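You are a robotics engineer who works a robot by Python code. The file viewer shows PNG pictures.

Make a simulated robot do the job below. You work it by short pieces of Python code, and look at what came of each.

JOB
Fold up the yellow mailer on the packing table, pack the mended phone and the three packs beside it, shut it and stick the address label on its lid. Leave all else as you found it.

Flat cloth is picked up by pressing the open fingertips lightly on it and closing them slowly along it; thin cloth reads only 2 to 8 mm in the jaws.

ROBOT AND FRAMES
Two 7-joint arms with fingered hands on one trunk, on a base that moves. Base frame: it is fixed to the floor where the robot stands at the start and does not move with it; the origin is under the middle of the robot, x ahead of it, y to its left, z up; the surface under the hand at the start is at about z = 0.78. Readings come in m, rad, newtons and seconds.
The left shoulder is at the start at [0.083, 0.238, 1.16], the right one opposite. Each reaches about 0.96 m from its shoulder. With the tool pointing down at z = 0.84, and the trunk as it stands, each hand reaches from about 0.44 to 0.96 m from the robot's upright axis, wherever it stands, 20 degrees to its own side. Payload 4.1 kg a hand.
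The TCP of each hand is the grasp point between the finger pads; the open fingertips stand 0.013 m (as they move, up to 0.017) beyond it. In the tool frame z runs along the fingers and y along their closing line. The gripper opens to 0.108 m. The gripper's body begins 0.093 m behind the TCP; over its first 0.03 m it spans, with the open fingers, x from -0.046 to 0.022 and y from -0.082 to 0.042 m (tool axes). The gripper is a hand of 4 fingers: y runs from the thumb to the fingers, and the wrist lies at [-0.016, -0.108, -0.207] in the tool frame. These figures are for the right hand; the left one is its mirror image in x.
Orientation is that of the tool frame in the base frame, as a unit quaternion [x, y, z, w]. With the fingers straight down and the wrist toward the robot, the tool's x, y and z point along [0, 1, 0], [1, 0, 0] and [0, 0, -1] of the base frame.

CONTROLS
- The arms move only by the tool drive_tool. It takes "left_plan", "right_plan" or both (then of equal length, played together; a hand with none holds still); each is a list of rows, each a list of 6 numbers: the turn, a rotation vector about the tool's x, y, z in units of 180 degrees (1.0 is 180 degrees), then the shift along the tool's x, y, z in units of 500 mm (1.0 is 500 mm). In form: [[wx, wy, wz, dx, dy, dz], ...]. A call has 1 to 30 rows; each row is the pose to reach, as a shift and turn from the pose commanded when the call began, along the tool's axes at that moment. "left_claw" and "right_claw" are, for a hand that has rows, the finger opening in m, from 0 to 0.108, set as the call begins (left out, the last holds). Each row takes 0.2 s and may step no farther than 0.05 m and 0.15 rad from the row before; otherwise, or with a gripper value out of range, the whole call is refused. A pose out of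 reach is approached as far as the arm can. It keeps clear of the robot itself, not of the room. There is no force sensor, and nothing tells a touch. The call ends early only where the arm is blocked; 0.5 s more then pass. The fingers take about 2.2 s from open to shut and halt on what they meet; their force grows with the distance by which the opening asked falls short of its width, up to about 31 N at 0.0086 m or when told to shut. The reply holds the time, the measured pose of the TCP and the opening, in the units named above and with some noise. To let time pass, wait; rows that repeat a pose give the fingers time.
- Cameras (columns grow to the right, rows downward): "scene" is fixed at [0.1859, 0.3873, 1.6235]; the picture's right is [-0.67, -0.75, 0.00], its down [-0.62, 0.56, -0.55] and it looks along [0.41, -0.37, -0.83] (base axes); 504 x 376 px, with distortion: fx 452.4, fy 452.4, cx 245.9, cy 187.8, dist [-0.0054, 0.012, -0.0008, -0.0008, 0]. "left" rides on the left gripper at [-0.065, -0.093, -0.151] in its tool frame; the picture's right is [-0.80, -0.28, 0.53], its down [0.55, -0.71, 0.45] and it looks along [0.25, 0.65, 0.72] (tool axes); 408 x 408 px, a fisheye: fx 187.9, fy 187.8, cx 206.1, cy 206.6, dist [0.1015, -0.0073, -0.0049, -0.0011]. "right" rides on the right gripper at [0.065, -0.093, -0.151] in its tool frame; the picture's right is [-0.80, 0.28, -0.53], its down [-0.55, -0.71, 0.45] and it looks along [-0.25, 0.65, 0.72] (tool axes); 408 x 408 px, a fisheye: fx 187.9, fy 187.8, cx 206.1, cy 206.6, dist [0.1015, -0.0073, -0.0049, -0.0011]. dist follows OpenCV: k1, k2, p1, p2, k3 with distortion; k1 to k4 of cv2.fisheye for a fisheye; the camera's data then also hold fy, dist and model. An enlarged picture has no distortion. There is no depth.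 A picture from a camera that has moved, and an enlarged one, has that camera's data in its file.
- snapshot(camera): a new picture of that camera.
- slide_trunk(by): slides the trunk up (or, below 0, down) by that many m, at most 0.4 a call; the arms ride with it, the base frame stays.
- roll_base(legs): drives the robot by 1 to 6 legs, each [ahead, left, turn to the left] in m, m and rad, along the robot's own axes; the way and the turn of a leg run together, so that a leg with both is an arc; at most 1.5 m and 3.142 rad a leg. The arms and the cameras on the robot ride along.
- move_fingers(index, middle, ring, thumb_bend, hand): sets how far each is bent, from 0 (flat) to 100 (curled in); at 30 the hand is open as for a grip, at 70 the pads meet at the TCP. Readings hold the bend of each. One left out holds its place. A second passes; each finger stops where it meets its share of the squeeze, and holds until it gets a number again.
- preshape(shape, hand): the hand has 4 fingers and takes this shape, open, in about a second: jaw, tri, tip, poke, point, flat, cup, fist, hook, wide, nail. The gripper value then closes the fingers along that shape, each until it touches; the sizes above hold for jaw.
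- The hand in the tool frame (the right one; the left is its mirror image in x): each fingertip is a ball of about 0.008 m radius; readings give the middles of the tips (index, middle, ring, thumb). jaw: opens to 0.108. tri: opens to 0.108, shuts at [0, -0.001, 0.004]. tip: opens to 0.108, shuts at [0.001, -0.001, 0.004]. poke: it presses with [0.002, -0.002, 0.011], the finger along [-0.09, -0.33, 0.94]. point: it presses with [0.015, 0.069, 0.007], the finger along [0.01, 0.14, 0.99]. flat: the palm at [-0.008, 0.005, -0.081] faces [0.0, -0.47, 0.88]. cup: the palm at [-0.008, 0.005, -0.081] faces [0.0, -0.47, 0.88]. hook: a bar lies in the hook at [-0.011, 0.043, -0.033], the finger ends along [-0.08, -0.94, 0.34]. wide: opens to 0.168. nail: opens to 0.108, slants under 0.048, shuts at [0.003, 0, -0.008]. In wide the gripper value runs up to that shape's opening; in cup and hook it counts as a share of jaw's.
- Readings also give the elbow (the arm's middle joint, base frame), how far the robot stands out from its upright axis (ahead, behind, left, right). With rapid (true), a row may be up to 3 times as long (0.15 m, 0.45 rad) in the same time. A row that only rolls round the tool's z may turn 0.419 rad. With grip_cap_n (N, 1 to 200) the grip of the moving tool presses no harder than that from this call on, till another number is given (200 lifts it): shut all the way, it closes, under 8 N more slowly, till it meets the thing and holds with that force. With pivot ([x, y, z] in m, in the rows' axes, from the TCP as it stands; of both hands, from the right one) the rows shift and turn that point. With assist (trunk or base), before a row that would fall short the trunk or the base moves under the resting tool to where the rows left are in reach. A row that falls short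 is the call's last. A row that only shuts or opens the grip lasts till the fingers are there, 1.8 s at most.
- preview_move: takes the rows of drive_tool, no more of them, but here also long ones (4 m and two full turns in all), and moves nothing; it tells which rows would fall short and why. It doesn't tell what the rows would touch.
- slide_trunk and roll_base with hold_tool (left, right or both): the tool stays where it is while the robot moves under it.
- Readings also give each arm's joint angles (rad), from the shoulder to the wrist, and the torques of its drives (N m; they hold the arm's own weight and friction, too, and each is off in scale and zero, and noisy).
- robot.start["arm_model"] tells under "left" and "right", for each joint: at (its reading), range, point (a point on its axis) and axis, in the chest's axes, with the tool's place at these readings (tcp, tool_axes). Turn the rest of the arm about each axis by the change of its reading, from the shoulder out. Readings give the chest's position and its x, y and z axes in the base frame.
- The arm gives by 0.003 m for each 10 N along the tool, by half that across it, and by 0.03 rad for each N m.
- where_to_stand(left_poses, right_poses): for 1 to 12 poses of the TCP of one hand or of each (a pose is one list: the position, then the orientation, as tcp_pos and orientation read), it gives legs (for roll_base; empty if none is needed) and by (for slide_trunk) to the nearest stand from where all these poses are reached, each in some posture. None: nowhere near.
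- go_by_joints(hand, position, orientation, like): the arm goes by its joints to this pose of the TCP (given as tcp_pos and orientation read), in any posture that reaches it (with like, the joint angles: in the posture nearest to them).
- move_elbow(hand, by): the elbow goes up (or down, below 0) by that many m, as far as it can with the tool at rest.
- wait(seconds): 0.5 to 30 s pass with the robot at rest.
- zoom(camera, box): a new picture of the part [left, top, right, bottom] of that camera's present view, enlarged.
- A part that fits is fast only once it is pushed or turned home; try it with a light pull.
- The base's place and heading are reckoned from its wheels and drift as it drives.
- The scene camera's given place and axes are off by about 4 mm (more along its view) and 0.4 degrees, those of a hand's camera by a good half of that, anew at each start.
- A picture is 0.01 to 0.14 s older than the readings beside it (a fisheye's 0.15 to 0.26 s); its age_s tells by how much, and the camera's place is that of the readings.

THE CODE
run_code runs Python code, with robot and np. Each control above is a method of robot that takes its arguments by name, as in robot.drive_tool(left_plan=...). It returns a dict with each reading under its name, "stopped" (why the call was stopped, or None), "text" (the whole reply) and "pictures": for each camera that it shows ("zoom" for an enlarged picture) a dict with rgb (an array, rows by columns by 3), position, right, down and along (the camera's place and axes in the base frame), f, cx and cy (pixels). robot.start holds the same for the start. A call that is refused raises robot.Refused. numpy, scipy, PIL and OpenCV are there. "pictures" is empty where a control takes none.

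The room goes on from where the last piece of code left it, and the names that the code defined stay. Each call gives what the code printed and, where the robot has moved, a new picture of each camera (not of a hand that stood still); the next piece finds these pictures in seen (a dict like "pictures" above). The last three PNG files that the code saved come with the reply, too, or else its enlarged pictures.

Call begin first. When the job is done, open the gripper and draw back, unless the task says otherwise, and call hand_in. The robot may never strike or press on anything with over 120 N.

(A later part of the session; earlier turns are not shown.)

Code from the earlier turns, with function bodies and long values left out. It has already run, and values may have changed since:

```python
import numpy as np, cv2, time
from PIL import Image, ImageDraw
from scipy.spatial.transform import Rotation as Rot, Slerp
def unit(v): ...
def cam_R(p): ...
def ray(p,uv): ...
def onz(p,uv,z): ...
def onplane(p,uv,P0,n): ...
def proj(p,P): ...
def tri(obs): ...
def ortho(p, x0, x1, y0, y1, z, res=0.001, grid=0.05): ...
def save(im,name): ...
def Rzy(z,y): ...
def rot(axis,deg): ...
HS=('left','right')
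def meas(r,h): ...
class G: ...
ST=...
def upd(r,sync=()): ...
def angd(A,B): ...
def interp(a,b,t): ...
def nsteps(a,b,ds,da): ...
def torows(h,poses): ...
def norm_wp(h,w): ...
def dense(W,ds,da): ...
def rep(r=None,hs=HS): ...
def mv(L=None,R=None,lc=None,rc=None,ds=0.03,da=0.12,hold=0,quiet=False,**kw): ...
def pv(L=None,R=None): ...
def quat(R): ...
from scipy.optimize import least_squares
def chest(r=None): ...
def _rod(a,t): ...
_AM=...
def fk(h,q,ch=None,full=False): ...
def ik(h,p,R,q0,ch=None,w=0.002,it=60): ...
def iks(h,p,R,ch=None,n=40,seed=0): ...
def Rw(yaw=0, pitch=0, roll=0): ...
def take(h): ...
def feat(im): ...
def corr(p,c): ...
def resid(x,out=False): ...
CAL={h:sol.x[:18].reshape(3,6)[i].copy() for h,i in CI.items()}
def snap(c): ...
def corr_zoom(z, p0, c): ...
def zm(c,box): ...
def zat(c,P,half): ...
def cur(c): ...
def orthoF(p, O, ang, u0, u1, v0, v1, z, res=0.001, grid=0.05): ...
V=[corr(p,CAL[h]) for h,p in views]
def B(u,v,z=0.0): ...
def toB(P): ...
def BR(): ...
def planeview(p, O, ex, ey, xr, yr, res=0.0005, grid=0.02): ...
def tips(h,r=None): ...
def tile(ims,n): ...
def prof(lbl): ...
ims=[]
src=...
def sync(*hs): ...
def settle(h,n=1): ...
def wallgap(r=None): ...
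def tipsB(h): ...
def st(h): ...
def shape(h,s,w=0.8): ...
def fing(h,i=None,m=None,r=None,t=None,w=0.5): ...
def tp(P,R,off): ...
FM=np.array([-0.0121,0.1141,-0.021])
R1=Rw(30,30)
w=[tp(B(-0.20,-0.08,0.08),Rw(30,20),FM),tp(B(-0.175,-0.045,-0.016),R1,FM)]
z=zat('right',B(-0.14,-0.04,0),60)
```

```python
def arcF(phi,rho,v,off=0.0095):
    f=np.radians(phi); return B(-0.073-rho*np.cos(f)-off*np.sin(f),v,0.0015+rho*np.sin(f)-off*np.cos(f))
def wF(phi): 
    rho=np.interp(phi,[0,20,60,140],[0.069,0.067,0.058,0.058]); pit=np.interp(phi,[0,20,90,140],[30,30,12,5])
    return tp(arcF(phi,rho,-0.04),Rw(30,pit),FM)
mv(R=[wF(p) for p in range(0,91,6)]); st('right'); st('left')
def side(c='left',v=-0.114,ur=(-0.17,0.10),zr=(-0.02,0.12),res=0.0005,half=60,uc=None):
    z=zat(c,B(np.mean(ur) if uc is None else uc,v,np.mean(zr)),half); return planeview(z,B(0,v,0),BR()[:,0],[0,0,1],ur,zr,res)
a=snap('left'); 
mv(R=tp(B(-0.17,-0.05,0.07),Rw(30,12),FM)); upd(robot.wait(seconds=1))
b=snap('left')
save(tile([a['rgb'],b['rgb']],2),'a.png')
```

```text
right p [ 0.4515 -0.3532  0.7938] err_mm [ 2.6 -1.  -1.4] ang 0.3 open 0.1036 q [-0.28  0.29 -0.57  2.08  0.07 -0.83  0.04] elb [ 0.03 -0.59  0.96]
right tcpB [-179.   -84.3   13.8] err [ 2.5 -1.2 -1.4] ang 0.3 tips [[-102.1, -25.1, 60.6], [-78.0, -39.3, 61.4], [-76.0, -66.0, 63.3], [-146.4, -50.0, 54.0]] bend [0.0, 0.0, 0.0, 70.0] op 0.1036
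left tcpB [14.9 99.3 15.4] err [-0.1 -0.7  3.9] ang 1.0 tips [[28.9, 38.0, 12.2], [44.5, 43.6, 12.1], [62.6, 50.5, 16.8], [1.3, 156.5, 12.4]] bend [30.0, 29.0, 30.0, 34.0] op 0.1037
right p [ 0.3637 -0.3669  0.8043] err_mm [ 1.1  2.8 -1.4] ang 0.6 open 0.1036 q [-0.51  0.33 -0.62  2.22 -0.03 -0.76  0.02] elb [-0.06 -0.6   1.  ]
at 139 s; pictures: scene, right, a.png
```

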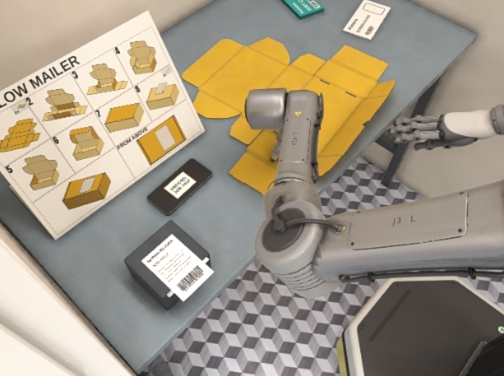

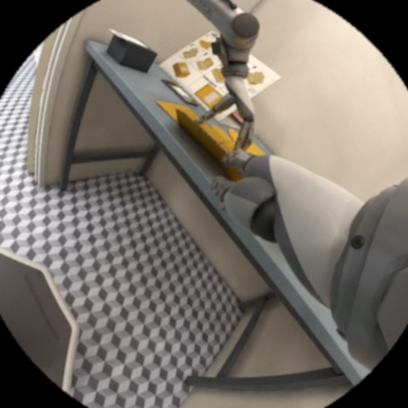

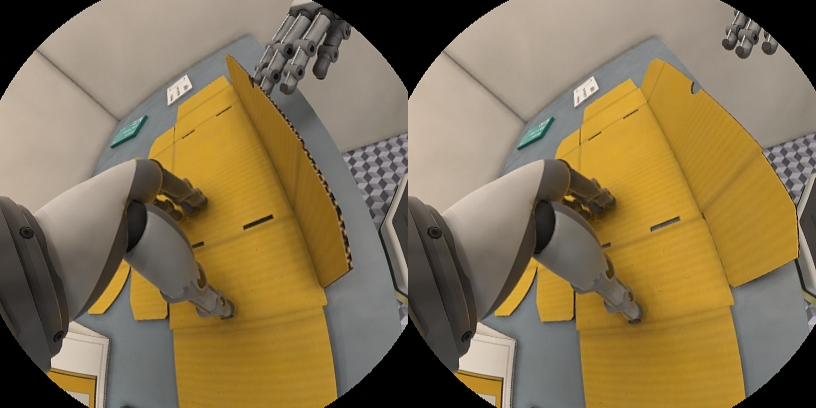

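```python
src=r'''
PAN={}
def addp(n,par,hp,ax,poly): PAN[n]=dict(par=par,hp=np.array(hp+[0.],float),ax=np.array(ax+[0.],float),poly=np.c_[np.array(poly,float),np.zeros(len(poly))])
addp('base',None,[0,0],[0,0],[(-.073,-.118),(.073,-.118),(.073,.118),(-.073,.118)])
addp('F','base',[-.073,0],[0,1],[(-.073,-.114),(-.073,.114),(-.149,.114),(-.149,.010),(-.142,.007),(-.139,0),(-.142,-.007),(-.149,-.010),(-.149,-.114)])
addp('K','base',[.073,0],[0,-1],[(.073,-.114),(.073,.114),(.150,.114),(.150,-.114)])
addp('lid','K',[.150,0],[0,-1],[(.150,-.107),(.150,.107),(.294,.107),(.294,-.107)])
addp('tuck','lid',[.294,0],[0,-1],[(.294,-.104),(.294,.104),(.348,.102),(.359,.097),(.364,.085),(.364,-.085),(.359,-.097),(.348,-.102)])
for s,n in ((1,'L'),(-1,'R')):
    m=lambda pl:[(a,b*s) for a,b in pl]
    addp('eF'+n,'F',[0,s*.114],[s,0],m([(-.077,.114),(-.077,.184),(-.134,.184),(-.146,.162),(-.147,.114)]))
    addp('eK'+n,'K',[0,s*.114],[s,0],m([(.077,.114),(.077,.184),(.134,.184),(.146,.162),(.148,.114)]))
    addp('d'+n,'lid',[0,s*.107],[s,0],m([(.152,.107),(.156,.123),(.169,.143),(.189,.160),(.213,.173),(.265,.173),(.288,.107)]))
    addp('S'+n,'base',[0,s*.118],[s,0],m([(-.075,.118),(-.075,.195),(.075,.195),(.075,.118)]))
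    addp('r'+n,'S'+n,[0,s*.195],[s,0],m([(-.071,.195),(-.071,.203),(.071,.203),(.071,.195)]))
    addp('I'+n,'r'+n,[0,s*.203],[s,0],m([(-.071,.203),(-.068,.276),(.068,.276),(.071,.203)]))
def M0(): 
    d={k:0.0 for k in PAN if k!='base'}; d.update(x=0.,y=0.,yaw=0.,z=0.,pitch=0.,roll=0.); return d
def boxT(m):
    return BR()@rot([0,0,1],m['yaw']+1e-9)@rot([0,1,0],m['pitch']+1e-9)@rot([1,0,0],m['roll']+1e-9), B(m['x']/1000,m['y']/1000,0.0018+m['z']/1000)
def panT(m):
    T={'base':boxT(m)}
    for n,p in PAN.items():
        if n=='base': continue
        R,t=T[p['par']]; Ri=_rod(p['ax'],np.radians(m[n])); T[n]=(R@Ri,R@(p['hp']-Ri@p['hp'])+t)
    return T
def PP(m,n,u,v,w=0.):
    R,t=panT(m)[n]; return R@np.array([u,v,w])+t
def polys(m):
    T=panT(m); return {n:PAN[n]['poly']@T[n][0].T+T[n][1] for n in PAN}
def samples(m,step=0.008):
    T=panT(m); out=[]
    for n,p in PAN.items():
        if 'smp' not in p:
            pl=p['poly']; S=[]; D=[]
            for a,b in zip(pl,np.roll(pl,-1,0)):
                k=max(1,int(round(np.linalg.norm(b-a)/step)))
                for t in (np.arange(k)+.5)/k: S.append(a+(b-a)*t); D.append(unit(b-a))
            p['smp']=np.array(S); p['dir']=np.array(D)
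        out.append(np.c_[p['smp']@T[n][0].T+T[n][1],p['dir']@T[n][0].T])
    return np.vstack(out)
def densepoly(P,k=8): return np.vstack([a+(b-a)*np.linspace(0,1,k,endpoint=False)[:,None] for a,b in zip(P,np.roll(P,-1,0))])
def overlay(p,m,sc=2,col=(255,0,0),crop=True):
    im=cv2.resize(np.ascontiguousarray(p['rgb']),None,fx=sc,fy=sc,interpolation=cv2.INTER_CUBIC); A=[]
    for n,P in polys(m).items():
        uv=(proj(p,densepoly(P))+0.5)*sc-0.5; A.append(uv); cv2.polylines(im,[np.round(uv*16).astype(np.int32)],True,col,1,cv2.LINE_AA,4)
    if crop:
        A=np.vstack(A); a=np.maximum(A.min(0)-30,0).astype(int); b=(A.max(0)+30).astype(int); im=im[a[1]:b[1],a[0]:b[0]]
    return im
def yel(im):
    im=im.astype(np.float32); return np.clip(((im[...,0]-im[...,2])/(im[...,0]+15)-0.2)/0.45,0,1)
def fitm(m,pics,free,srs=(14,8,5,3),verbose=True):
    m=dict(m); Y=[cv2.GaussianBlur(yel(p['rgb']),(0,0),0.7) for p in pics]
    for sr in srs:
        S=samples(m); C=[]
        for p,y in zip(pics,Y):
            H,W=y.shape; sil=np.zeros((H*2,W*2),np.uint8)
            for P in polys(m).values(): cv2.fillPoly(sil,[np.round(proj(p,densepoly(P))*2).astype(np.int32)],1)
            sil=cv2.morphologyEx(sil,cv2.MORPH_CLOSE,np.ones((5,5),np.uint8))
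            uv=proj(p,S[:,:3]); d=proj(p,S[:,:3]+S[:,3:]*1e-3)-uv; d/=np.linalg.norm(d,axis=1,keepdims=True)+1e-9; nn=np.c_[d[:,1],-d[:,0]]
            ok=(uv[:,0]>5)&(uv[:,0]<W-6)&(uv[:,1]>5)&(uv[:,1]<H-6)&(((S[:,:3]-p['position'])@np.array(p['along']))>0.02)
            idx=[];tg=[];ns=[]
            for i in np.where(ok)[0]:
                a=np.round((uv[i]+nn[i]*2.5)*2).astype(int); b=np.round((uv[i]-nn[i]*2.5)*2).astype(int); sa,sb=sil[a[1],a[0]],sil[b[1],b[0]]
                if sa==sb: continue
                n=nn[i] if sb else -nn[i]
                ts=np.arange(-sr-2,sr+2.01,0.5); q=(uv[i]+ts[:,None]*n).astype(np.float32)
                pr=cv2.remap(y,q[None,:,0],q[None,:,1],cv2.INTER_LINEAR)[0]
                cr=np.where((pr[:-1]>=0.5)&(pr[1:]<0.5))[0]
                if len(cr)==0: continue
                k=cr[np.argmin(np.abs(ts[cr]))]; t=ts[k]+0.5*(pr[k]-0.5)/(pr[k]-pr[k+1])
                if abs(t)>sr: continue
                idx.append(i); tg.append(uv[i]+t*n); ns.append(n)
            if idx: C.append((p,np.array(idx),np.array(tg),np.array(ns)))
        x0=np.array([m[k] for k in free])
        def f(x):
            mm=dict(m); mm.update(zip(free,x)); S=samples(mm)
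            return np.concatenate([((proj(p,S[i,:3])-tg)*ns).sum(1) for p,i,tg,ns in C]+[(x-x0)*0.05])
        s=least_squares(f,x0,loss='cauchy',f_scale=max(1,sr/4),diff_step=None,x_scale=1.0,max_nfev=12); m.update(zip(free,map(float,s.x)))
    if verbose: print({k:round(m[k],1) for k in free},'n',len(s.fun),'med',round(float(np.median(np.abs(s.fun))),2))
    return m
def fitpts(m,obs,free):
    x0=np.array([m[k] for k in free])
    def f(x):
        mm=dict(m); mm.update(zip(free,x))
        return np.concatenate([proj(p,PP(mm,*pt))[0]-np.array(uv) for p,uv,pt in obs]+[(x-x0)*0.01])
    s=least_squares(f,x0); m=dict(m); m.update(zip(free,map(float,s.x))); print({k:round(m[k],1) for k in free},np.round(s.fun[:2*len(obs)],1)); return m
def allpics(): return [snap(c) for c in ('scene','left','right')]
def show(m,pics,name='a.png',sc=2,n=3): save(tile([overlay(p,m,sc) for p in pics],n),name)
'''
open('h7.py','w').write(src); exec(src)
M=M0(); M=fitm(M,[V[8],V[3],V[7]],['x','y','yaw'])
pics=allpics(); M.update(yaw=7,F=45,x=8)
M=fitm(M,pics,['x','y','yaw','F']); show(M,pics)
ma=fitm(dict(M,F=88),[a],['x','y','yaw','F']); save(overlay(a,ma),'b.png')
```

```text
{'x': -0.9, 'y': -19.3, 'yaw': 0.1} n 689 med 0.43
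{'x': 21.4, 'y': -26.5, 'yaw': 7.3, 'F': 40.5} n 571 med 0.36
{'x': 19.5, 'y': -26.4, 'yaw': 7.1, 'F': 93.2} n 123 med 0.53
at 139 s; pictures: b.png
```

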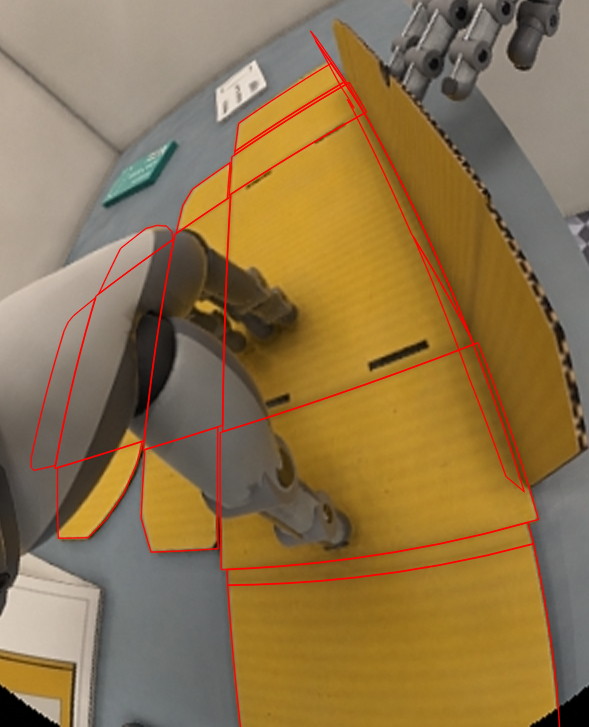

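```python
print(Image.open('a.png').size)
src=r'''
def Bx(m,u,v,z=0.):
    Rz=rot([0,0,1],m['yaw']+1e-9); return B(*(Rz@np.array([u,v,z])+np.array([m['x'],m['y'],0])/1000))
def toBx(m,P): return (toB(P)-np.array([m['x'],m['y'],0])/1000)@rot([0,0,1],m['yaw']+1e-9)
def Rb(m,yaw=0,pitch=0,roll=0): return Rw(yaw+m['yaw'],pitch,roll)
def tq(h,n=3):
    T=[]
    for i in range(n): T.append(upd(robot.wait(seconds=0.5))[h+'_joint torques'])
    return np.mean(T,0)
def force(h,t0,t1,P=None):
    p,R,pts,axs=fk(h,ST.last[h+'_joint angles'],full=True); P=p if P is None else P
    J=np.cross(axs,P-pts); w=np.array([1,1,1,1.5,5,5,8.])
    return np.round(-np.linalg.lstsq(J*w[:,None],(t1-t0)*w,rcond=None)[0]@BR(),1)
def show(m,pics,name='a.png',sc=2,n=3,maxw=1400):
    im=tile([overlay(p,m,sc) for p in pics],n)
    if im.shape[1]>maxw: f=maxw/im.shape[1]; im=cv2.resize(im,None,fx=f,fy=f,interpolation=cv2.INTER_AREA)
    save(im,name)
'''
open('h8.py','w').write(src); exec(src)
mv(L=(B(0.015,0.10,0.035),None),quiet=True)
mv(L=(Bx(M,0.02,0.0,0.03),Rb(M,-90,-1))); settle('left'); print(wallgap())
mv(L=(Bx(M,0.02,0.0,0.019),None),quiet=True); t0=tq('left')
for z in (0.015,0.012,0.010):
    mv(L=(Bx(M,0.02,0.0,z),None),quiet=True,hold=1); t1=tq('left',1); st('left'); print(force('left',t0,t1),t1-t0)
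Mt=dict(M,x=0,y=-30,yaw=0)
mv(L=(Bx(Mt,0.02,0.0,0.010),Rb(Mt,-90,-1)),ds=0.004,da=0.02); st('left'); print(force('left',t0,tq('left',1)))
pics=allpics(); M=fitm(dict(M,x=5,y=-30,yaw=2),pics,['x','y','yaw','F']); show(M,pics)
```

```text
(2103, 734)
left p [ 0.6653 -0.2738  0.807 ] err_mm [-0.4  0.5 -3. ] ang 0.4 open 0.1081 q [ 0.9   0.27 -1.1   1.17  1.27 -0.87 -0.59] elb [0.39 0.03 1.11]
{'left': 0.302, 'right': 0.234}
left tcpB [ 40.1 -24.5  17. ] err [-1.1 -0.5  2. ] ang 0.3 tips [[39.6, -87.3, 12.0], [57.6, -83.8, 12.6], [75.3, -82.9, 16.5], [38.6, 37.5, 15.9]] bend [30.0, 30.0, 30.0, 12.0] op 0.1081
[ 0.3 -0.5 -0.3] [ 0.0367  0.54   -0.03   -0.36    0.0567 -0.0467  0.0767]
left tcpB [ 40.8 -24.5  15.5] err [-0.4 -0.5  3.5] ang 0.6 tips [[40.5, -87.3, 10.8], [59.0, -85.2, 10.8], [76.2, -82.8, 15.5], [39.2, 37.6, 14.0]] bend [30.0, 30.0, 30.0, 12.0] op 0.1077
[0.  0.8 6.6] [-3.9033  0.04   -2.06   -0.99    0.0667 -0.3967 -0.0233]
left tcpB [ 42.  -26.6  16.2] err [ 0.8 -2.6  6.2] ang 1.1 tips [[41.6, -89.4, 12.0], [58.2, -85.8, 11.2], [77.3, -85.0, 16.8], [40.5, 35.4, 14.2]] bend [30.0, 30.0, 30.0, 12.0] op 0.108
[0.1 1.6 9.7] [-6.3533 -0.08   -2.4    -0.86    0.1367 -0.5167 -0.0733]
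left p [ 0.6466 -0.2846  0.7947] err_mm [ 1.5 -2.5  4.7] ang 0.9 open 0.1077 q [ 0.89  0.25 -1.11  1.16  1.33 -0.89 -0.74] elb [0.39 0.03 1.1 ]
left tcpB [ 21.3 -32.6  14.7] err [ 1.3 -2.6  4.7] ang 0.9 tips [[13.2, -95.0, 10.4], [30.9, -94.8, 10.4], [49.2, -94.9, 15.0], [27.4, 29.1, 12.9]] bend [30.0, 30.0, 30.0, 11.0] op 0.1077
[ 1.7  1.4 13.7]
{'x': 21.6, 'y': -26.7, 'yaw': 7.4, 'F': 40.3} n 449 med 0.4
at 151 s; pictures: scene, left, a.png
```

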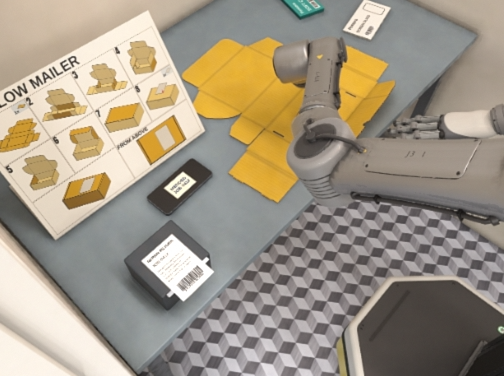

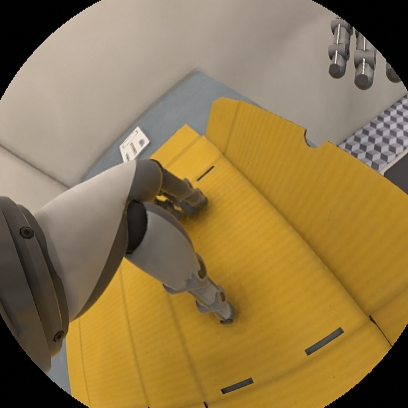

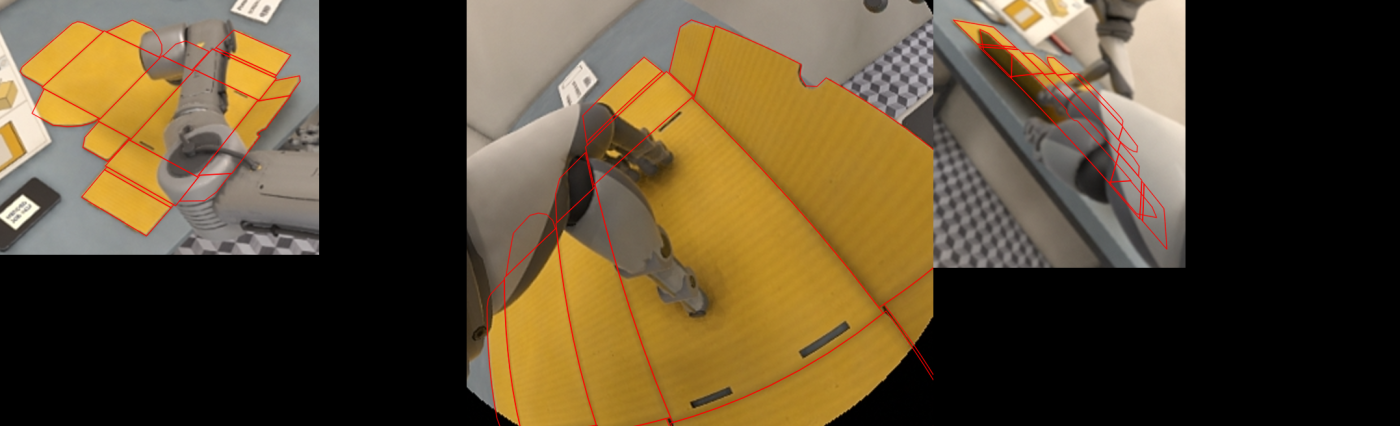

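```python
mv(L=(Bx(M,0.02,0.005,0.03),Rb(M,-90,0)),quiet=True)
fing('left',20,14,22,15); print(ST.last['left_fingertips']); settle('left')
mv(L=(Bx(M,0.02,0.005,0.013),None),quiet=True); t0=tq('left'); st('left')
for z in (0.008,0.005,0.002):
    mv(L=(Bx(M,0.02,0.005,z),None),quiet=True,hold=1); t1=tq('left',1); st('left'); print(force('left',t0,t1),t1-t0)
mv(L=(Bx(Mt,0.02,0.005,0.002),Rb(Mt,-90,0)),ds=0.004,da=0.02); st('left'); print(force('left',t0,tq('left',1)))
pics=allpics(); M=fitm(dict(M,x=8,y=-30,yaw=3),pics,['x','y','yaw','F'])
```

```text
[[-0.0104, 0.0773, -0.0035], [0.01, 0.0918, -0.0046], [0.029, 0.0753, -0.0037], [0.0089, -0.0748, -0.0029]]
left tcpB [ 38.6 -19.   11.5] err [-2.1  0.2 -1.5] ang 0.3 tips [[37.9, -97.0, 14.8], [60.0, -108.8, 15.9], [76.8, -90.1, 15.0], [38.1, 56.4, 14.5]] bend [20.0, 14.0, 22.0, 14.0] op 0.1366
left tcpB [ 40.5 -18.5   9.5] err [-0.3  0.7  1.5] ang 0.6 tips [[40.1, -96.6, 12.2], [62.2, -108.3, 13.2], [78.9, -89.5, 12.4], [40.3, 48.1, 10.1]] bend [20.0, 14.0, 22.0, 14.0] op 0.1291
[-0.5  2.9  5.5] [-2.3867 -1.2033 -1.7167 -0.1733  0.2633  0.15    0.0367]
left tcpB [ 40.2 -18.5   6.8] err [-0.6  0.7  1.8] ang 1.0 tips [[40.4, -98.2, 9.8], [61.7, -108.4, 9.8], [78.5, -89.6, 9.2], [40.1, 48.1, 7.9]] bend [19.0, 14.0, 22.0, 11.0] op 0.1304
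[-0.6  3.8 11.1] [-5.4867 -1.2633 -3.2967 -1.0133  0.3633 -0.11   -0.0233]
left tcpB [ 40.5 -19.8   7.2] err [-0.3 -0.7  5.2] ang 0.9 tips [[41.2, -98.2, 10.4], [63.7, -110.4, 8.5], [78.4, -90.6, 10.7], [39.3, 48.4, 8.2]] bend [20.0, 14.0, 22.0, 10.0] op 0.1312
[-2.4  5.1 17.7] [-8.9767 -0.4833 -4.0367 -1.8833  0.2833 -0.08   -0.2133]
left p [ 0.6465 -0.277   0.7872] err_mm [1.8 0.1 5.2] ang 1.0 open 0.1285 q [ 0.89  0.25 -1.12  1.13  1.36 -0.89 -0.78] elb [0.39 0.02 1.1 ]
left tcpB [ 21.8 -25.1   7.2] err [ 1.8 -0.1  5.2] ang 1.0 tips [[11.1, -100.0, 8.1], [30.1, -118.8, 10.8], [50.0, -100.2, 8.8], [30.1, 42.7, 8.1]] bend [20.0, 14.0, 22.0, 9.0] op 0.1285
[ 2.8  4.2 14.3]
{'x': 20.4, 'y': -27.7, 'yaw': 7.5, 'F': 39.6} n 441 med 0.41
at 162 s; pictures: scene, left
```

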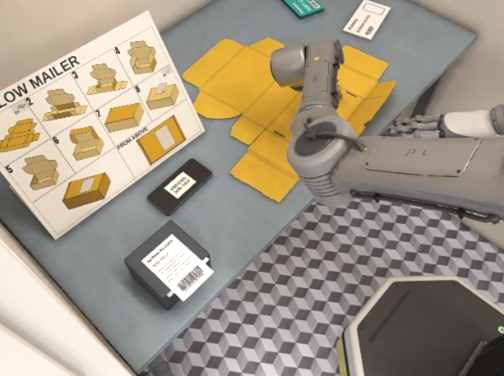

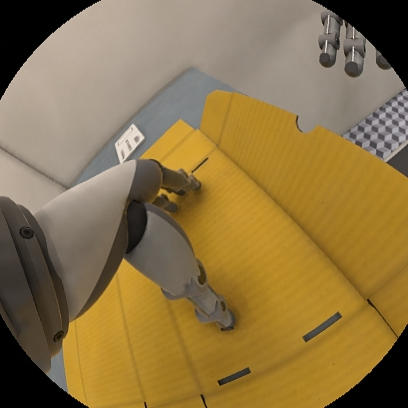

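```python
mv(L=(Bx(M,0.02,0.005,0.03),Rb(M,-90,0)),quiet=True); fing('left',20,14,22,15)
mv(L=(Bx(M,0.025,0.005,0.002),None),quiet=True,ds=0.01); st('left')
def arcF(phi,rho,v,off=0.0095):
    f=np.radians(phi); return Bx(M,-0.073-rho*np.cos(f)-off*np.sin(f),v,0.0015+rho*np.sin(f)-off*np.cos(f))
def wF(phi,rho=0.058): 
    pit=np.interp(phi,[0,20,90,140],[30,30,12,0])
    return tp(arcF(phi,rho,0.012),Rb(M,25,pit),FM)
w0=wF(35,0.064); 
mv(R=[(w0[0]-BR()@[0.04,0,0],w0[1]),w0]); settle('right'); st('right'); t0=tq('right')
ph=35
for ph2 in (65,95,125):
    mv(R=[wF(p) for p in range(ph+5,ph2+1,5)],quiet=True); ph=ph2; t1=tq('right',1); print(ph,force('right',t0,t1,tips('right')[1]),t1-t0); st('right')
    a=snap('left'); ma=fitm(dict(M,F=ph),[a,snap('scene')],['x','y','yaw','F'])
save(overlay(a,ma),'a.png')
```

```text
left tcpB [ 44.8 -19.4   5.3] err [0.3 0.1 3.3] ang 0.0 tips [[44.8, -98.0, 8.8], [66.5, -110.3, 9.8], [83.2, -89.8, 7.9], [43.9, 55.7, 9.6]] bend [20.0, 14.0, 22.0, 0.0] op 0.1384
right p [ 0.4346 -0.3405  0.7397] err_mm [ 1.1  2.6 -1.6] ang 0.5 open 0.1036 q [-0.35  0.32 -0.61  1.85  0.12 -0.27 -0.04] elb [ 0.   -0.61  0.98]
right tcpB [-195.6  -72.9  -37.5] err [ 0.4 -0.1  1.2] ang 0.5 tips [[-133.3, -18.0, 31.1], [-109.2, -32.7, 32.3], [-106.1, -58.5, 32.5], [-173.9, -43.0, 12.4]] bend [0.0, 0.0, 0.0, 70.0] op 0.1036
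65 [-4.5 -0.7 -2.1] [ 3.5733 -0.66    1.3767  1.8467 -0.4133  0.9267  0.    ]
right tcpB [-179.   -77.7   -6.2] err [-0.4 -3.6 -0.3] ang 0.4 tips [[-109.8, -17.8, 50.7], [-87.4, -32.8, 47.8], [-83.6, -58.0, 49.0], [-152.0, -44.2, 38.5]] bend [0.0, 0.0, 1.0, 70.0] op 0.1036
{'x': 21.2, 'y': -29.3, 'yaw': 7.8, 'F': 65.8} n 318 med 0.33
95 [-7.5 -2.   3.3] [ 3.9633  0.3     1.1667 -0.7633 -0.1233 -0.1233 -0.01  ]
right tcpB [-154.5  -75.4   20.1] err [ 1.1 -1.6  2. ] ang 0.5 tips [[-79.9, -12.3, 65.5], [-55.1, -26.4, 69.4], [-51.4, -52.0, 66.4], [-123.1, -39.2, 59.6]] bend [0.0, 0.0, 0.0, 70.0] op 0.1036
{'x': 21.7, 'y': -29.9, 'yaw': 8.0, 'F': 98.2} n 311 med 0.37
125 [-8.3 -0.8  6.6] [ 5.6633  0.91    1.7767 -2.2633 -0.1233 -1.0333  0.1   ]
right tcpB [-128.6  -75.5   27.6] err [ 1.1 -3.2  1.3] ang 1.3 tips [[-50.7, -9.3, 61.5], [-27.9, -23.7, 58.5], [-21.9, -48.8, 62.5], [-94.0, -36.6, 61.4]] bend [0.0, 0.0, 0.0, 70.0] op 0.1036
{'x': 20.1, 'y': -30.1, 'yaw': 8.1, 'F': 122.8} n 315 med 0.44
at 176 s; pictures: scene, right, left, a.png
```

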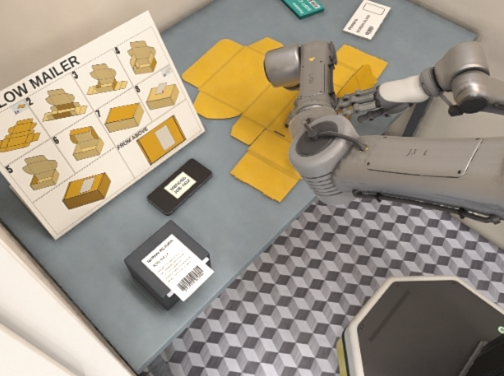

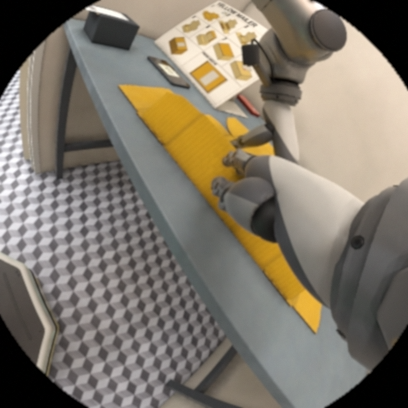

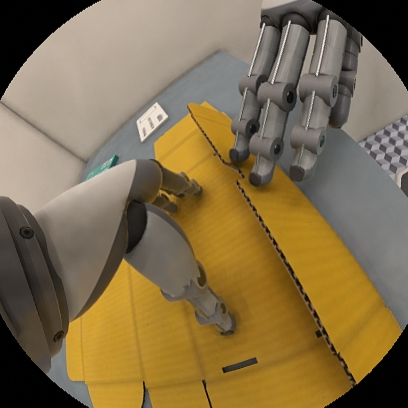

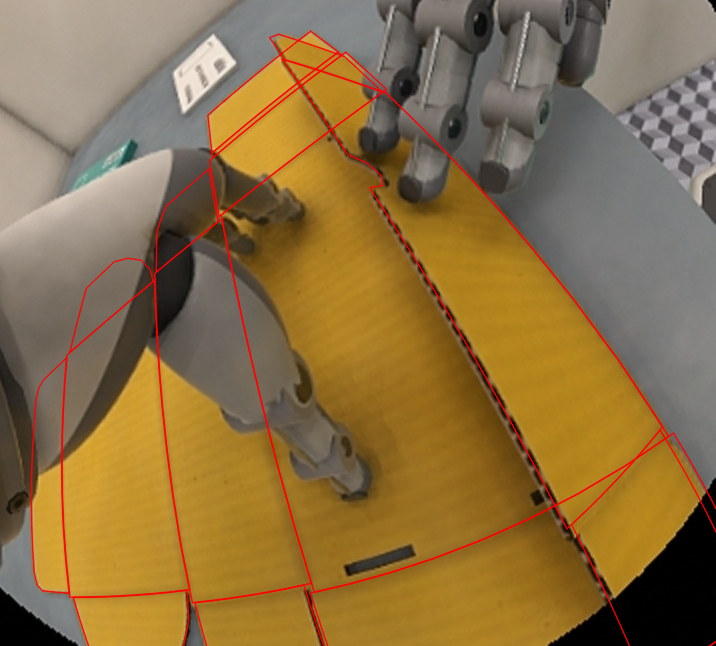

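```python
M.update(x=ma['x'],y=ma['y'],yaw=ma['yaw'])
mv(R=[wF(p) for p in range(120,55,-10)],quiet=True)
a=snap('left'); M=fitm(dict(M,F=85),[a,snap('scene'),snap('right')],['x','y','yaw','F'])
save(overlay(a,M),'a.png')
upd(robot.wait(seconds=5)); a=snap('left'); M=fitm(M,[a,snap('scene'),snap('right')],['x','y','yaw','F'])
```

```text
{'x': 21.3, 'y': -29.7, 'yaw': 8.0, 'F': 81.8} n 428 med 0.45
{'x': 21.3, 'y': -29.7, 'yaw': 8.0, 'F': 81.8} n 431 med 0.42
at 183 s; pictures: scene, right, a.png
```

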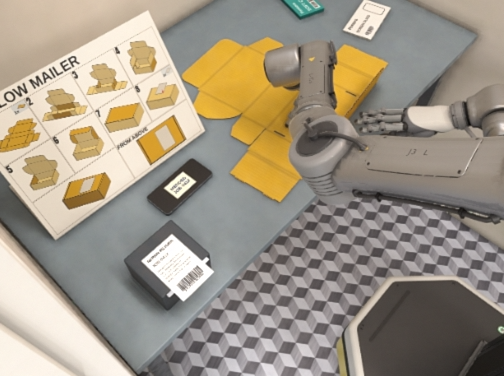

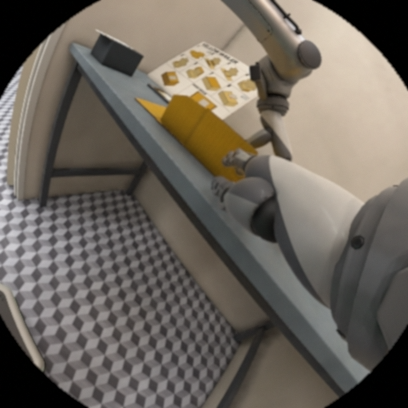

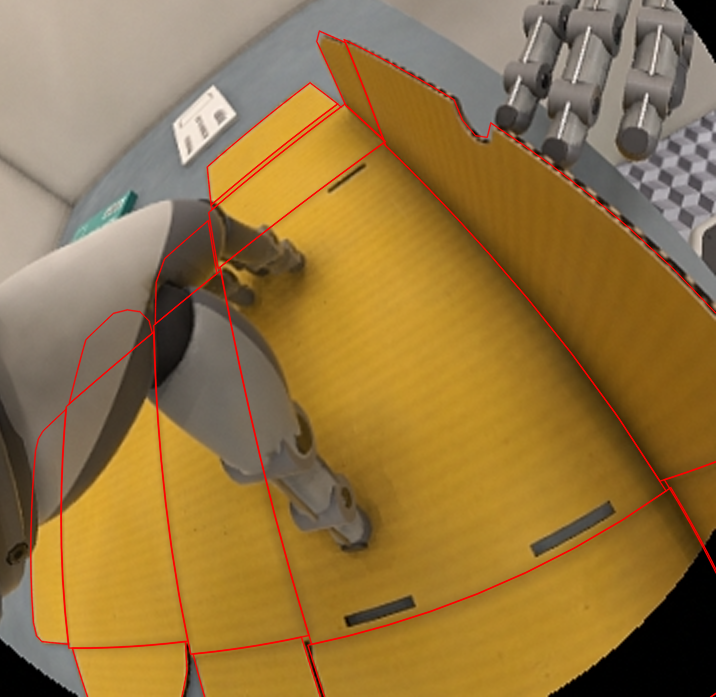

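```python
mv(R=[wF(p,0.056) for p in list(range(70,131,6))],quiet=True,hold=1)
a=snap('left'); ma=fitm(dict(M,F=128),[a,snap('scene'),snap('right')],['x','y','yaw','F'])
mv(R=[wF(p) for p in range(120,55,-10)],quiet=True)
a=snap('left'); M=fitm(dict(M,F=87),[a,snap('scene'),snap('right')],['x','y','yaw','F'])
```

```text
{'x': 19.8, 'y': -29.8, 'yaw': 8.1, 'F': 130.1} n 479 med 0.52
{'x': 21.5, 'y': -29.8, 'yaw': 7.9, 'F': 88.7} n 412 med 0.37
at 187 s; pictures: scene
```

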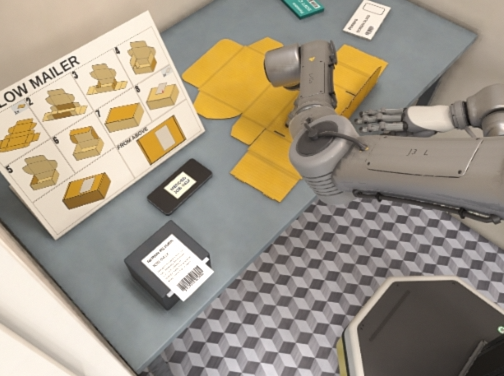

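```python
def Rz_(zB,yB,m=None):
    Q=BR()@rot([0,0,1],(m['yaw'] if m else 0)+1e-9); return Rzy(Q@np.array(zB,float),Q@np.array(yB,float))
def chs(dx=0,dz=0,dy=0):
    c,C=chest(); return (c+C[:,0]*dx+C[:,1]*dy+np.array([0,0,dz]),C)
def path_ik(h,poses,ch=None,n=25,top=3):
    res=[]
    for mg,q,e in iks(h,*poses[0],ch=ch,n=n):
        Q=[q]; ok=True
        for p,R in poses[1:]:
            q,err=ik(h,p,R,q,ch); Q.append(q); ok&=err<1e-3
        Q=np.array(Q); rg=_AM[h]['rg']; mg=np.minimum(Q-rg[:,0],rg[:,1]-Q).min()
        E=np.array([toB(fk(h,q,ch,True)[2][3]) for q in Q])
        if ok: res.append((mg,Q,E))
    res.sort(key=lambda t:-t[0])
    for mg,Q,E in res[:top]: print(' mg %.2f'%mg,np.round(Q[0],2),np.round(Q[-1],2),'elb v',np.round([E[:,1].min(),E[:,1].max()],2),'z',np.round(E[:,2].min(),2))
    if not res: print(' none')
    return res
Mt=dict(M,x=10,y=-30,yaw=0)
FJ=np.array([-0.011,0.0627,0.004])
def lidpose(m,phi,r=0.15,v=-0.105):
    f=np.radians(phi); n=np.array([np.sin(f),0,-np.cos(f)]); er=np.array([np.cos(f),0,np.sin(f)])
    P=Bx(m,*(np.array([0.073,v,0.002])+r*er+0.010*n))
    a=np.radians(np.interp(phi,[0,40,90],[35,15,0])); zz=np.array([np.sin(a),np.cos(a),0])
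    g=np.radians(np.interp(phi,[0,90,150],[0,70,125])); yy=np.array([np.sin(g),0,-np.cos(g)])
    return tp(P,Rz_(zz,yy,m),FJ)
for dx,dz in ((0.08,0),(0.12,0),(0.08,-0.08),(0.12,-0.08),(0.16,0)):
    print(dx,dz); r_=path_ik('right',[lidpose(Mt,p) for p in range(5,146,10)],chs(dx,dz))
```

```text
0.08 0
 mg 0.49 [ 0.54  0.16  0.14  1.07  0.94 -1.16  1.9 ] [-0.09  0.09  0.36  1.41  2.02 -1.48 -0.69] elb v [-0.29 -0.24] z 0.17
 mg 0.23 [ 0.97  0.71 -1.44  1.    2.64 -0.39  1.61] [-0.11  0.32  0.04  1.36  2.35 -1.27 -0.86] elb v [-0.5  -0.32] z 0.18
 mg 0.13 [ 1.21  0.58 -2.16  0.73 -2.47 -0.6   0.98] [ 0.29  0.81 -1.08  1.13 -2.73 -1.24 -1.61] elb v [-0.51 -0.31] z 0.28
0.12 0
 mg 0.48 [ 0.41  0.13  0.14  1.28  0.9  -1.22  1.95] [-0.19  0.08  0.35  1.49  2.05 -1.49 -0.7 ] elb v [-0.29 -0.24] z 0.17
 mg 0.18 [ 1.29  0.6  -2.39  0.91 -2.07 -0.63  0.7 ] [ 0.52  0.85 -1.7   1.14 -2.26 -1.45 -1.9 ] elb v [-0.5  -0.32] z 0.32
 mg 0.14 [ 0.97  0.81 -1.52  1.2   2.72 -0.27  1.57] [-0.21  0.31  0.06  1.45  2.33 -1.29 -0.85] elb v [-0.52 -0.31] z 0.18
0.08 -0.08
 mg 0.45 [ 0.52  0.17  0.14  1.33  0.88 -1.31  2.09] [-0.17  0.07  0.35  1.73  2.01 -1.38 -0.46] elb v [-0.3  -0.24] z 0.09
 mg 0.27 [ 1.41  0.7  -2.26  1.   -2.36 -0.54  0.94] [ 0.32  1.   -1.12  1.44 -2.6  -1.09 -1.68] elb v [-0.53 -0.34] z 0.26
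 mg 0.17 [ 1.44  0.65 -2.39  0.98 -2.19 -0.6   0.87] [ 0.55  1.01 -1.53  1.4  -2.31 -1.25 -1.85] elb v [-0.52 -0.32] z 0.29
0.12 -0.08
 mg 0.35 [ 0.41  0.15  0.13  1.51  0.87 -1.36  2.14] [-0.26  0.07  0.34  1.8   2.04 -1.39 -0.47] elb v [-0.3  -0.23] z 0.09
 mg 0.26 [ 1.41  0.79 -2.23  1.18 -2.27 -0.47  0.77] [ 0.24  1.03 -1.12  1.52 -2.6  -1.09 -1.74] elb v [-0.55 -0.37] z 0.26
 mg 0.23 [ 1.44  0.75 -2.34  1.16 -2.13 -0.53  0.71] [ 0.47  1.05 -1.49  1.48 -2.35 -1.23 -1.91] elb v [-0.54 -0.35] z 0.28
0.16 0
 mg 0.46 [ 0.3   0.11  0.13  1.44  0.88 -1.26  1.99] [-0.28  0.08  0.33  1.55  2.08 -1.51 -0.71] elb v [-0.29 -0.23] z 0.17
 mg 0.23 [ 1.28  0.69 -2.33  1.08 -2.01 -0.57  0.52] [ 0.46  0.88 -1.69  1.22 -2.29 -1.45 -1.97] elb v [-0.51 -0.35] z 0.31
 mg 0.07 [ 0.96  0.88 -1.57  1.37  2.79 -0.17  1.51] [-0.3   0.29  0.08  1.52  2.32 -1.32 -0.86] elb v [-0.53 -0.31] z 0.19
at 187 s; pictures: none, as the robot has not moved
```

```python
src=r'''
def go(L=None,R=None,ds=0.035,da=0.13,chunk=5,lim=0.09,quiet=False,**kw):
    W={h:norm_wp(h,w) for h,w in (('left',L),('right',R)) if w is not None}
    D=dense(W,ds,da); n=len(next(iter(D.values())))
    for i in range(0,n,chunk):
        g=wallgap()
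        for h in D:
            if g[h]<lim: upd(robot.move_elbow(hand=h,by=-0.07))
        mv(**{h[0].upper():D[h][i:i+chunk] for h in D},ds=0.05,da=0.149,quiet=True,**(kw if i==0 else {}))
        if not ST.ok: return False
    if not quiet: rep(None,list(D)); print('wallgap',wallgap())
    return True
def fitscene(m,p_raw):
    # shift and turn the scene camera in the floor plane so that the model fits
    p=corr(p_raw,CAL['scene']); m2=fitm(m,[p],['x','y','yaw'])
    Rz=rot([0,0,1],m['yaw']-m2['yaw']+1e-9); pos=Rz@(p['position']-Bx(m2,0,0))+Bx(m,0,0); R2=cam_R(p)@Rz.T
    R0=cam_R(p_raw); CAL['scene']=np.r_[R0@(pos-p_raw['position']),Rot.from_matrix(R2@R0.T).as_rotvec()]; print(CAL['scene'])
'''
open('h9.py','w').write(src); exec(src)
p,R=ST.cmd['right']
mv(L=(Bx(M,0.025,0.005,0.13),None),R=(p+BR()@[-0.02,-0.05,0.10],None),quiet=True)
go(L=(B(0.0,0.17,0.17),Rw(-30,0)),R=(B(-0.02,-0.25,0.17),Rw(30,0)))
shape('left','jaw',0); shape('right','jaw',0)
r=upd(robot.roll_base(legs=[[0.08,0,0]]),HS); print(r['stopped'],r['robot x, y, heading']); upd(robot.wait(seconds=0.6),HS)
pics=allpics(); M=fitm(M,pics[1:],['x','y','yaw','F']); fitm(M,pics[1:2],['x','y','yaw']); fitm(M,pics[2:],['x','y','yaw']); fitm(M,pics[:1],['x','y','yaw']); show(M,pics)
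```

```text
left p [ 0.6117 -0.0836  0.9508] err_mm [3.6 0.9 0.8] ang 0.1 open 0.1223 q [ 0.59  0.73 -0.84  2.03  0.56 -1.22  0.64] elb [0.28 0.21 1.1 ]
right p [ 0.6227 -0.506   0.9536] err_mm [-1.3 -1.3  3.6] ang 0.4 open 0.1036 q [ 0.24  0.46 -0.1   2.05  0.65 -1.52 -0.08] elb [ 0.25 -0.65  1.  ]
wallgap {'left': 0.109, 'right': 0.164}
None [0.1012, -0.2565, 0.081]
{'x': 22.1, 'y': -27.3, 'yaw': 8.0, 'F': 88.2} n 586 med 0.38
{'x': 22.3, 'y': -27.8, 'yaw': 8.0} n 260 med 0.2
{'x': 21.7, 'y': -26.6, 'yaw': 8.2} n 331 med 0.44
{'x': 21.7, 'y': -30.8, 'yaw': 8.1} n 246 med 0.22
at 198 s; pictures: scene, right, left, a.png
```

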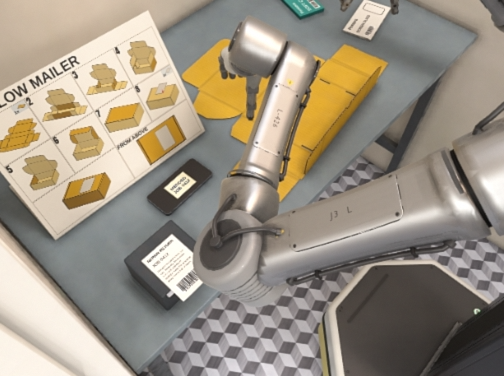

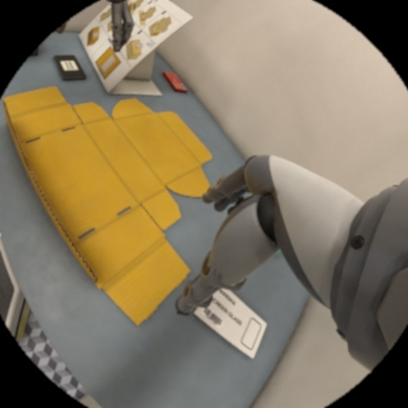

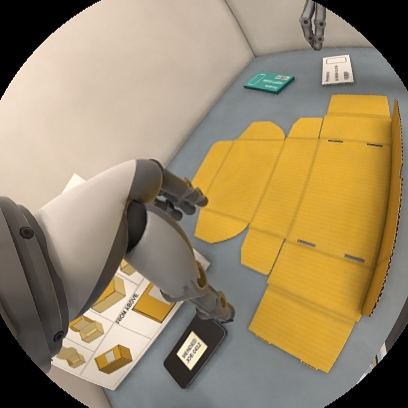

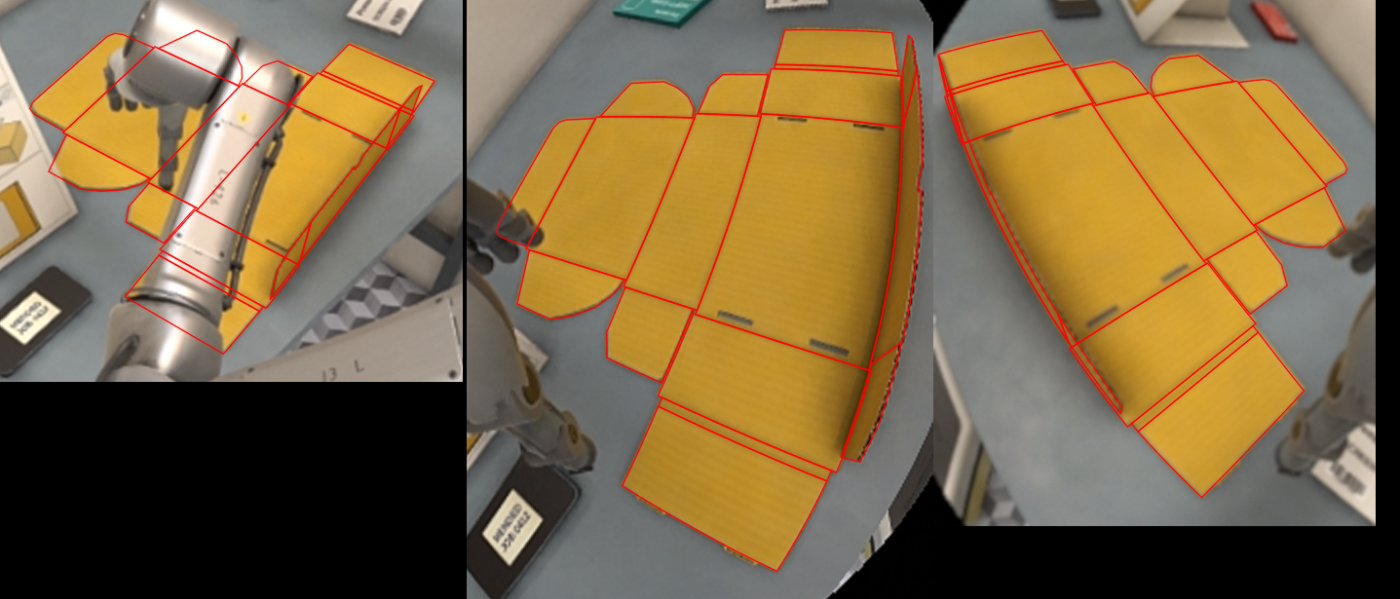

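```python
fitscene(M,robot.snapshot(camera='scene')['pictures']['scene'])
go(L=(Bx(M,-0.073,0.03,0.13),Rb(M,0,0)),lc=0.05); settle('left')
mv(L=(Bx(M,-0.074,0.03,0.04),None),ds=0.02); 
mv(lc=0.0,hold=3); st('left'); print(ST.last['left_fingertips'])
Mt=dict(M,x=8,y=-30,yaw=0)
mv(L=(Bx(Mt,-0.074,0.03,0.043),Rb(Mt,0,0)),ds=0.005,da=0.02); st('left')
pics=allpics(); M=fitm(Mt,pics,['x','y','yaw','F']); show(M,pics)
```

```text
{'x': 21.7, 'y': -30.8, 'yaw': 8.1} n 246 med 0.22
[-0.0005 -0.      0.0052 -0.0025 -0.0113 -0.0012]
left p [ 0.5658 -0.267   0.9108] err_mm [-3.3 -0.6  0.8] ang 0.2 open 0.0489 q [ 0.44  0.13 -1.16  1.96 -0.2  -1.88  1.36] elb [0.33 0.01 0.98]
wallgap {'left': 0.32, 'right': 0.164}
left p [ 0.5692 -0.2678  0.8189] err_mm [ 1.1 -1.2 -1.1] ang 0.2 open 0.0489 q [ 0.39  0.16 -1.23  1.75 -0.24 -1.64  1.45] elb [0.31 0.02 0.98]
left p [ 0.5693 -0.2678  0.8193] err_mm [ 1.2 -1.2 -0.7] ang 0.3 open 0.0 q [ 0.39  0.16 -1.23  1.76 -0.24 -1.64  1.45] elb [0.31 0.02 0.97]
left tcpB [-54.3  -9.3  39.3] err [ 1.1 -1.3 -0.7] ang 0.3 tips [[-50.3, -17.9, 35.0], [-52.6, -2.6, 35.7], [-55.7, 17.2, 38.5], [-64.2, -11.6, 36.2]] bend [71.0, 71.0, 71.0, 68.0] op 0.0
[[-0.0091, 0.0028, 0.0043], [0.0064, 0.0026, 0.0036], [0.0264, 0.0022, 0.0008], [-0.0009, -0.0101, 0.0031]]
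left p [ 0.558  -0.2613  0.8224] err_mm [ 1.2 -1.8 -0.6] ang 0.3 open 0.0 q [ 0.4   0.24 -1.26  1.84 -0.21 -1.59  1.38] elb [0.31 0.05 0.98]
left tcpB [-65.   -1.9  42.4] err [ 1.  -1.9 -0.6] ang 0.3 tips [[-62.0, -11.1, 37.3], [-62.7, 5.4, 39.7], [-64.3, 24.6, 43.0], [-75.1, -2.8, 39.2]] bend [70.0, 71.0, 72.0, 68.0] op 0.0
{'x': 10.3, 'y': -24.2, 'yaw': 5.2, 'F': 89.2} n 815 med 0.37
at 208 s; pictures: scene, left, a.png
```

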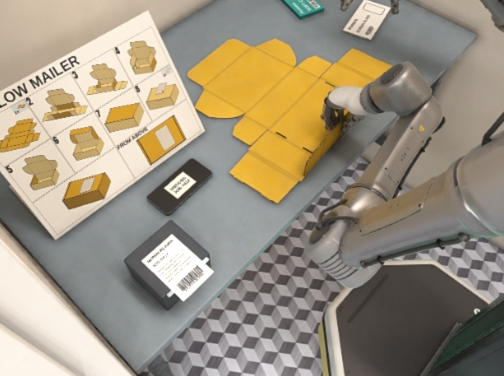

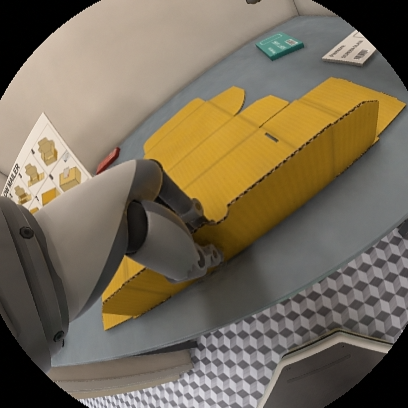

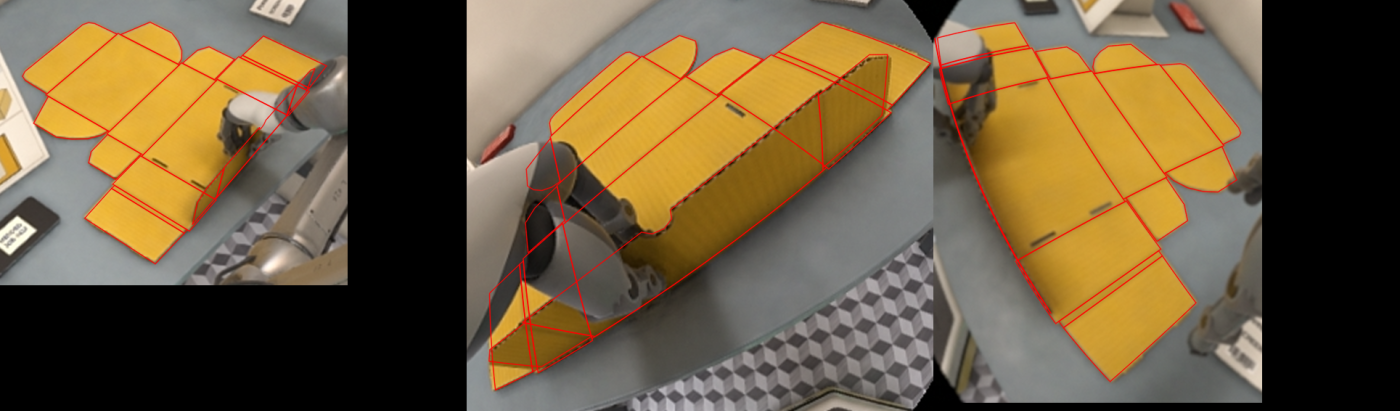

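```python
def about(pose,P,axis,deg):
    Q=rot(axis,deg+1e-9); return (np.array(P)+Q@(pose[0]-np.array(P)),Q@pose[1])
p0=(Bx(Mt,-0.074,0.03,0.043),Rb(Mt,-4,0))
mv(L=p0,da=0.02,quiet=True)
vax=BR()[:,1]
for a0,a1 in ((0,16),(16,30)):
    mv(L=[about(p0,Bx(Mt,-0.073,0,0.004),vax,-a) for a in np.arange(a0+2,a1+1,2)],hold=1)
    pics=allpics(); M=fitm(dict(M,yaw=1.5 if a0==0 else M['yaw'],pitch=M['pitch']-3,z=M['z']+4),pics,['x','y','yaw','z','pitch','roll','F','K','lid'])
st('left'); show(M,pics)
```

```text
left p [ 0.5481 -0.261   0.8215] err_mm [ 1.9 -0.5  0.3] ang 0.3 open 0.0 q [ 0.35  0.29 -1.41  1.8  -0.55 -1.47  1.49] elb [0.28 0.07 0.97]
{'x': 5.4, 'y': -27.2, 'yaw': 2.3, 'z': 0.3, 'pitch': -0.1, 'roll': -0.2, 'F': 80.4, 'K': -0.7, 'lid': 0.6} n 775 med 0.29
left p [ 0.5388 -0.2606  0.8184] err_mm [1.3 0.6 1.1] ang 0.5 open 0.0 q [ 0.31  0.3  -1.5   1.69 -0.86 -1.44  1.66] elb [0.27 0.07 0.97]
{'x': 3.3, 'y': -26.2, 'yaw': 2.5, 'z': -0.2, 'pitch': 0.2, 'roll': -0.1, 'F': 70.5, 'K': 0.4, 'lid': -0.2} n 800 med 0.39
left tcpB [-84.1   0.5  38.4] err [1.3 0.5 1.1] ang 0.5 tips [[-78.5, -8.1, 35.5], [-79.3, 10.2, 36.1], [-80.5, 26.7, 40.8], [-91.2, 0.5, 32.6]] bend [70.0, 71.0, 71.0, 68.0] op 0.0
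at 213 s; pictures: scene, left, a.png
```

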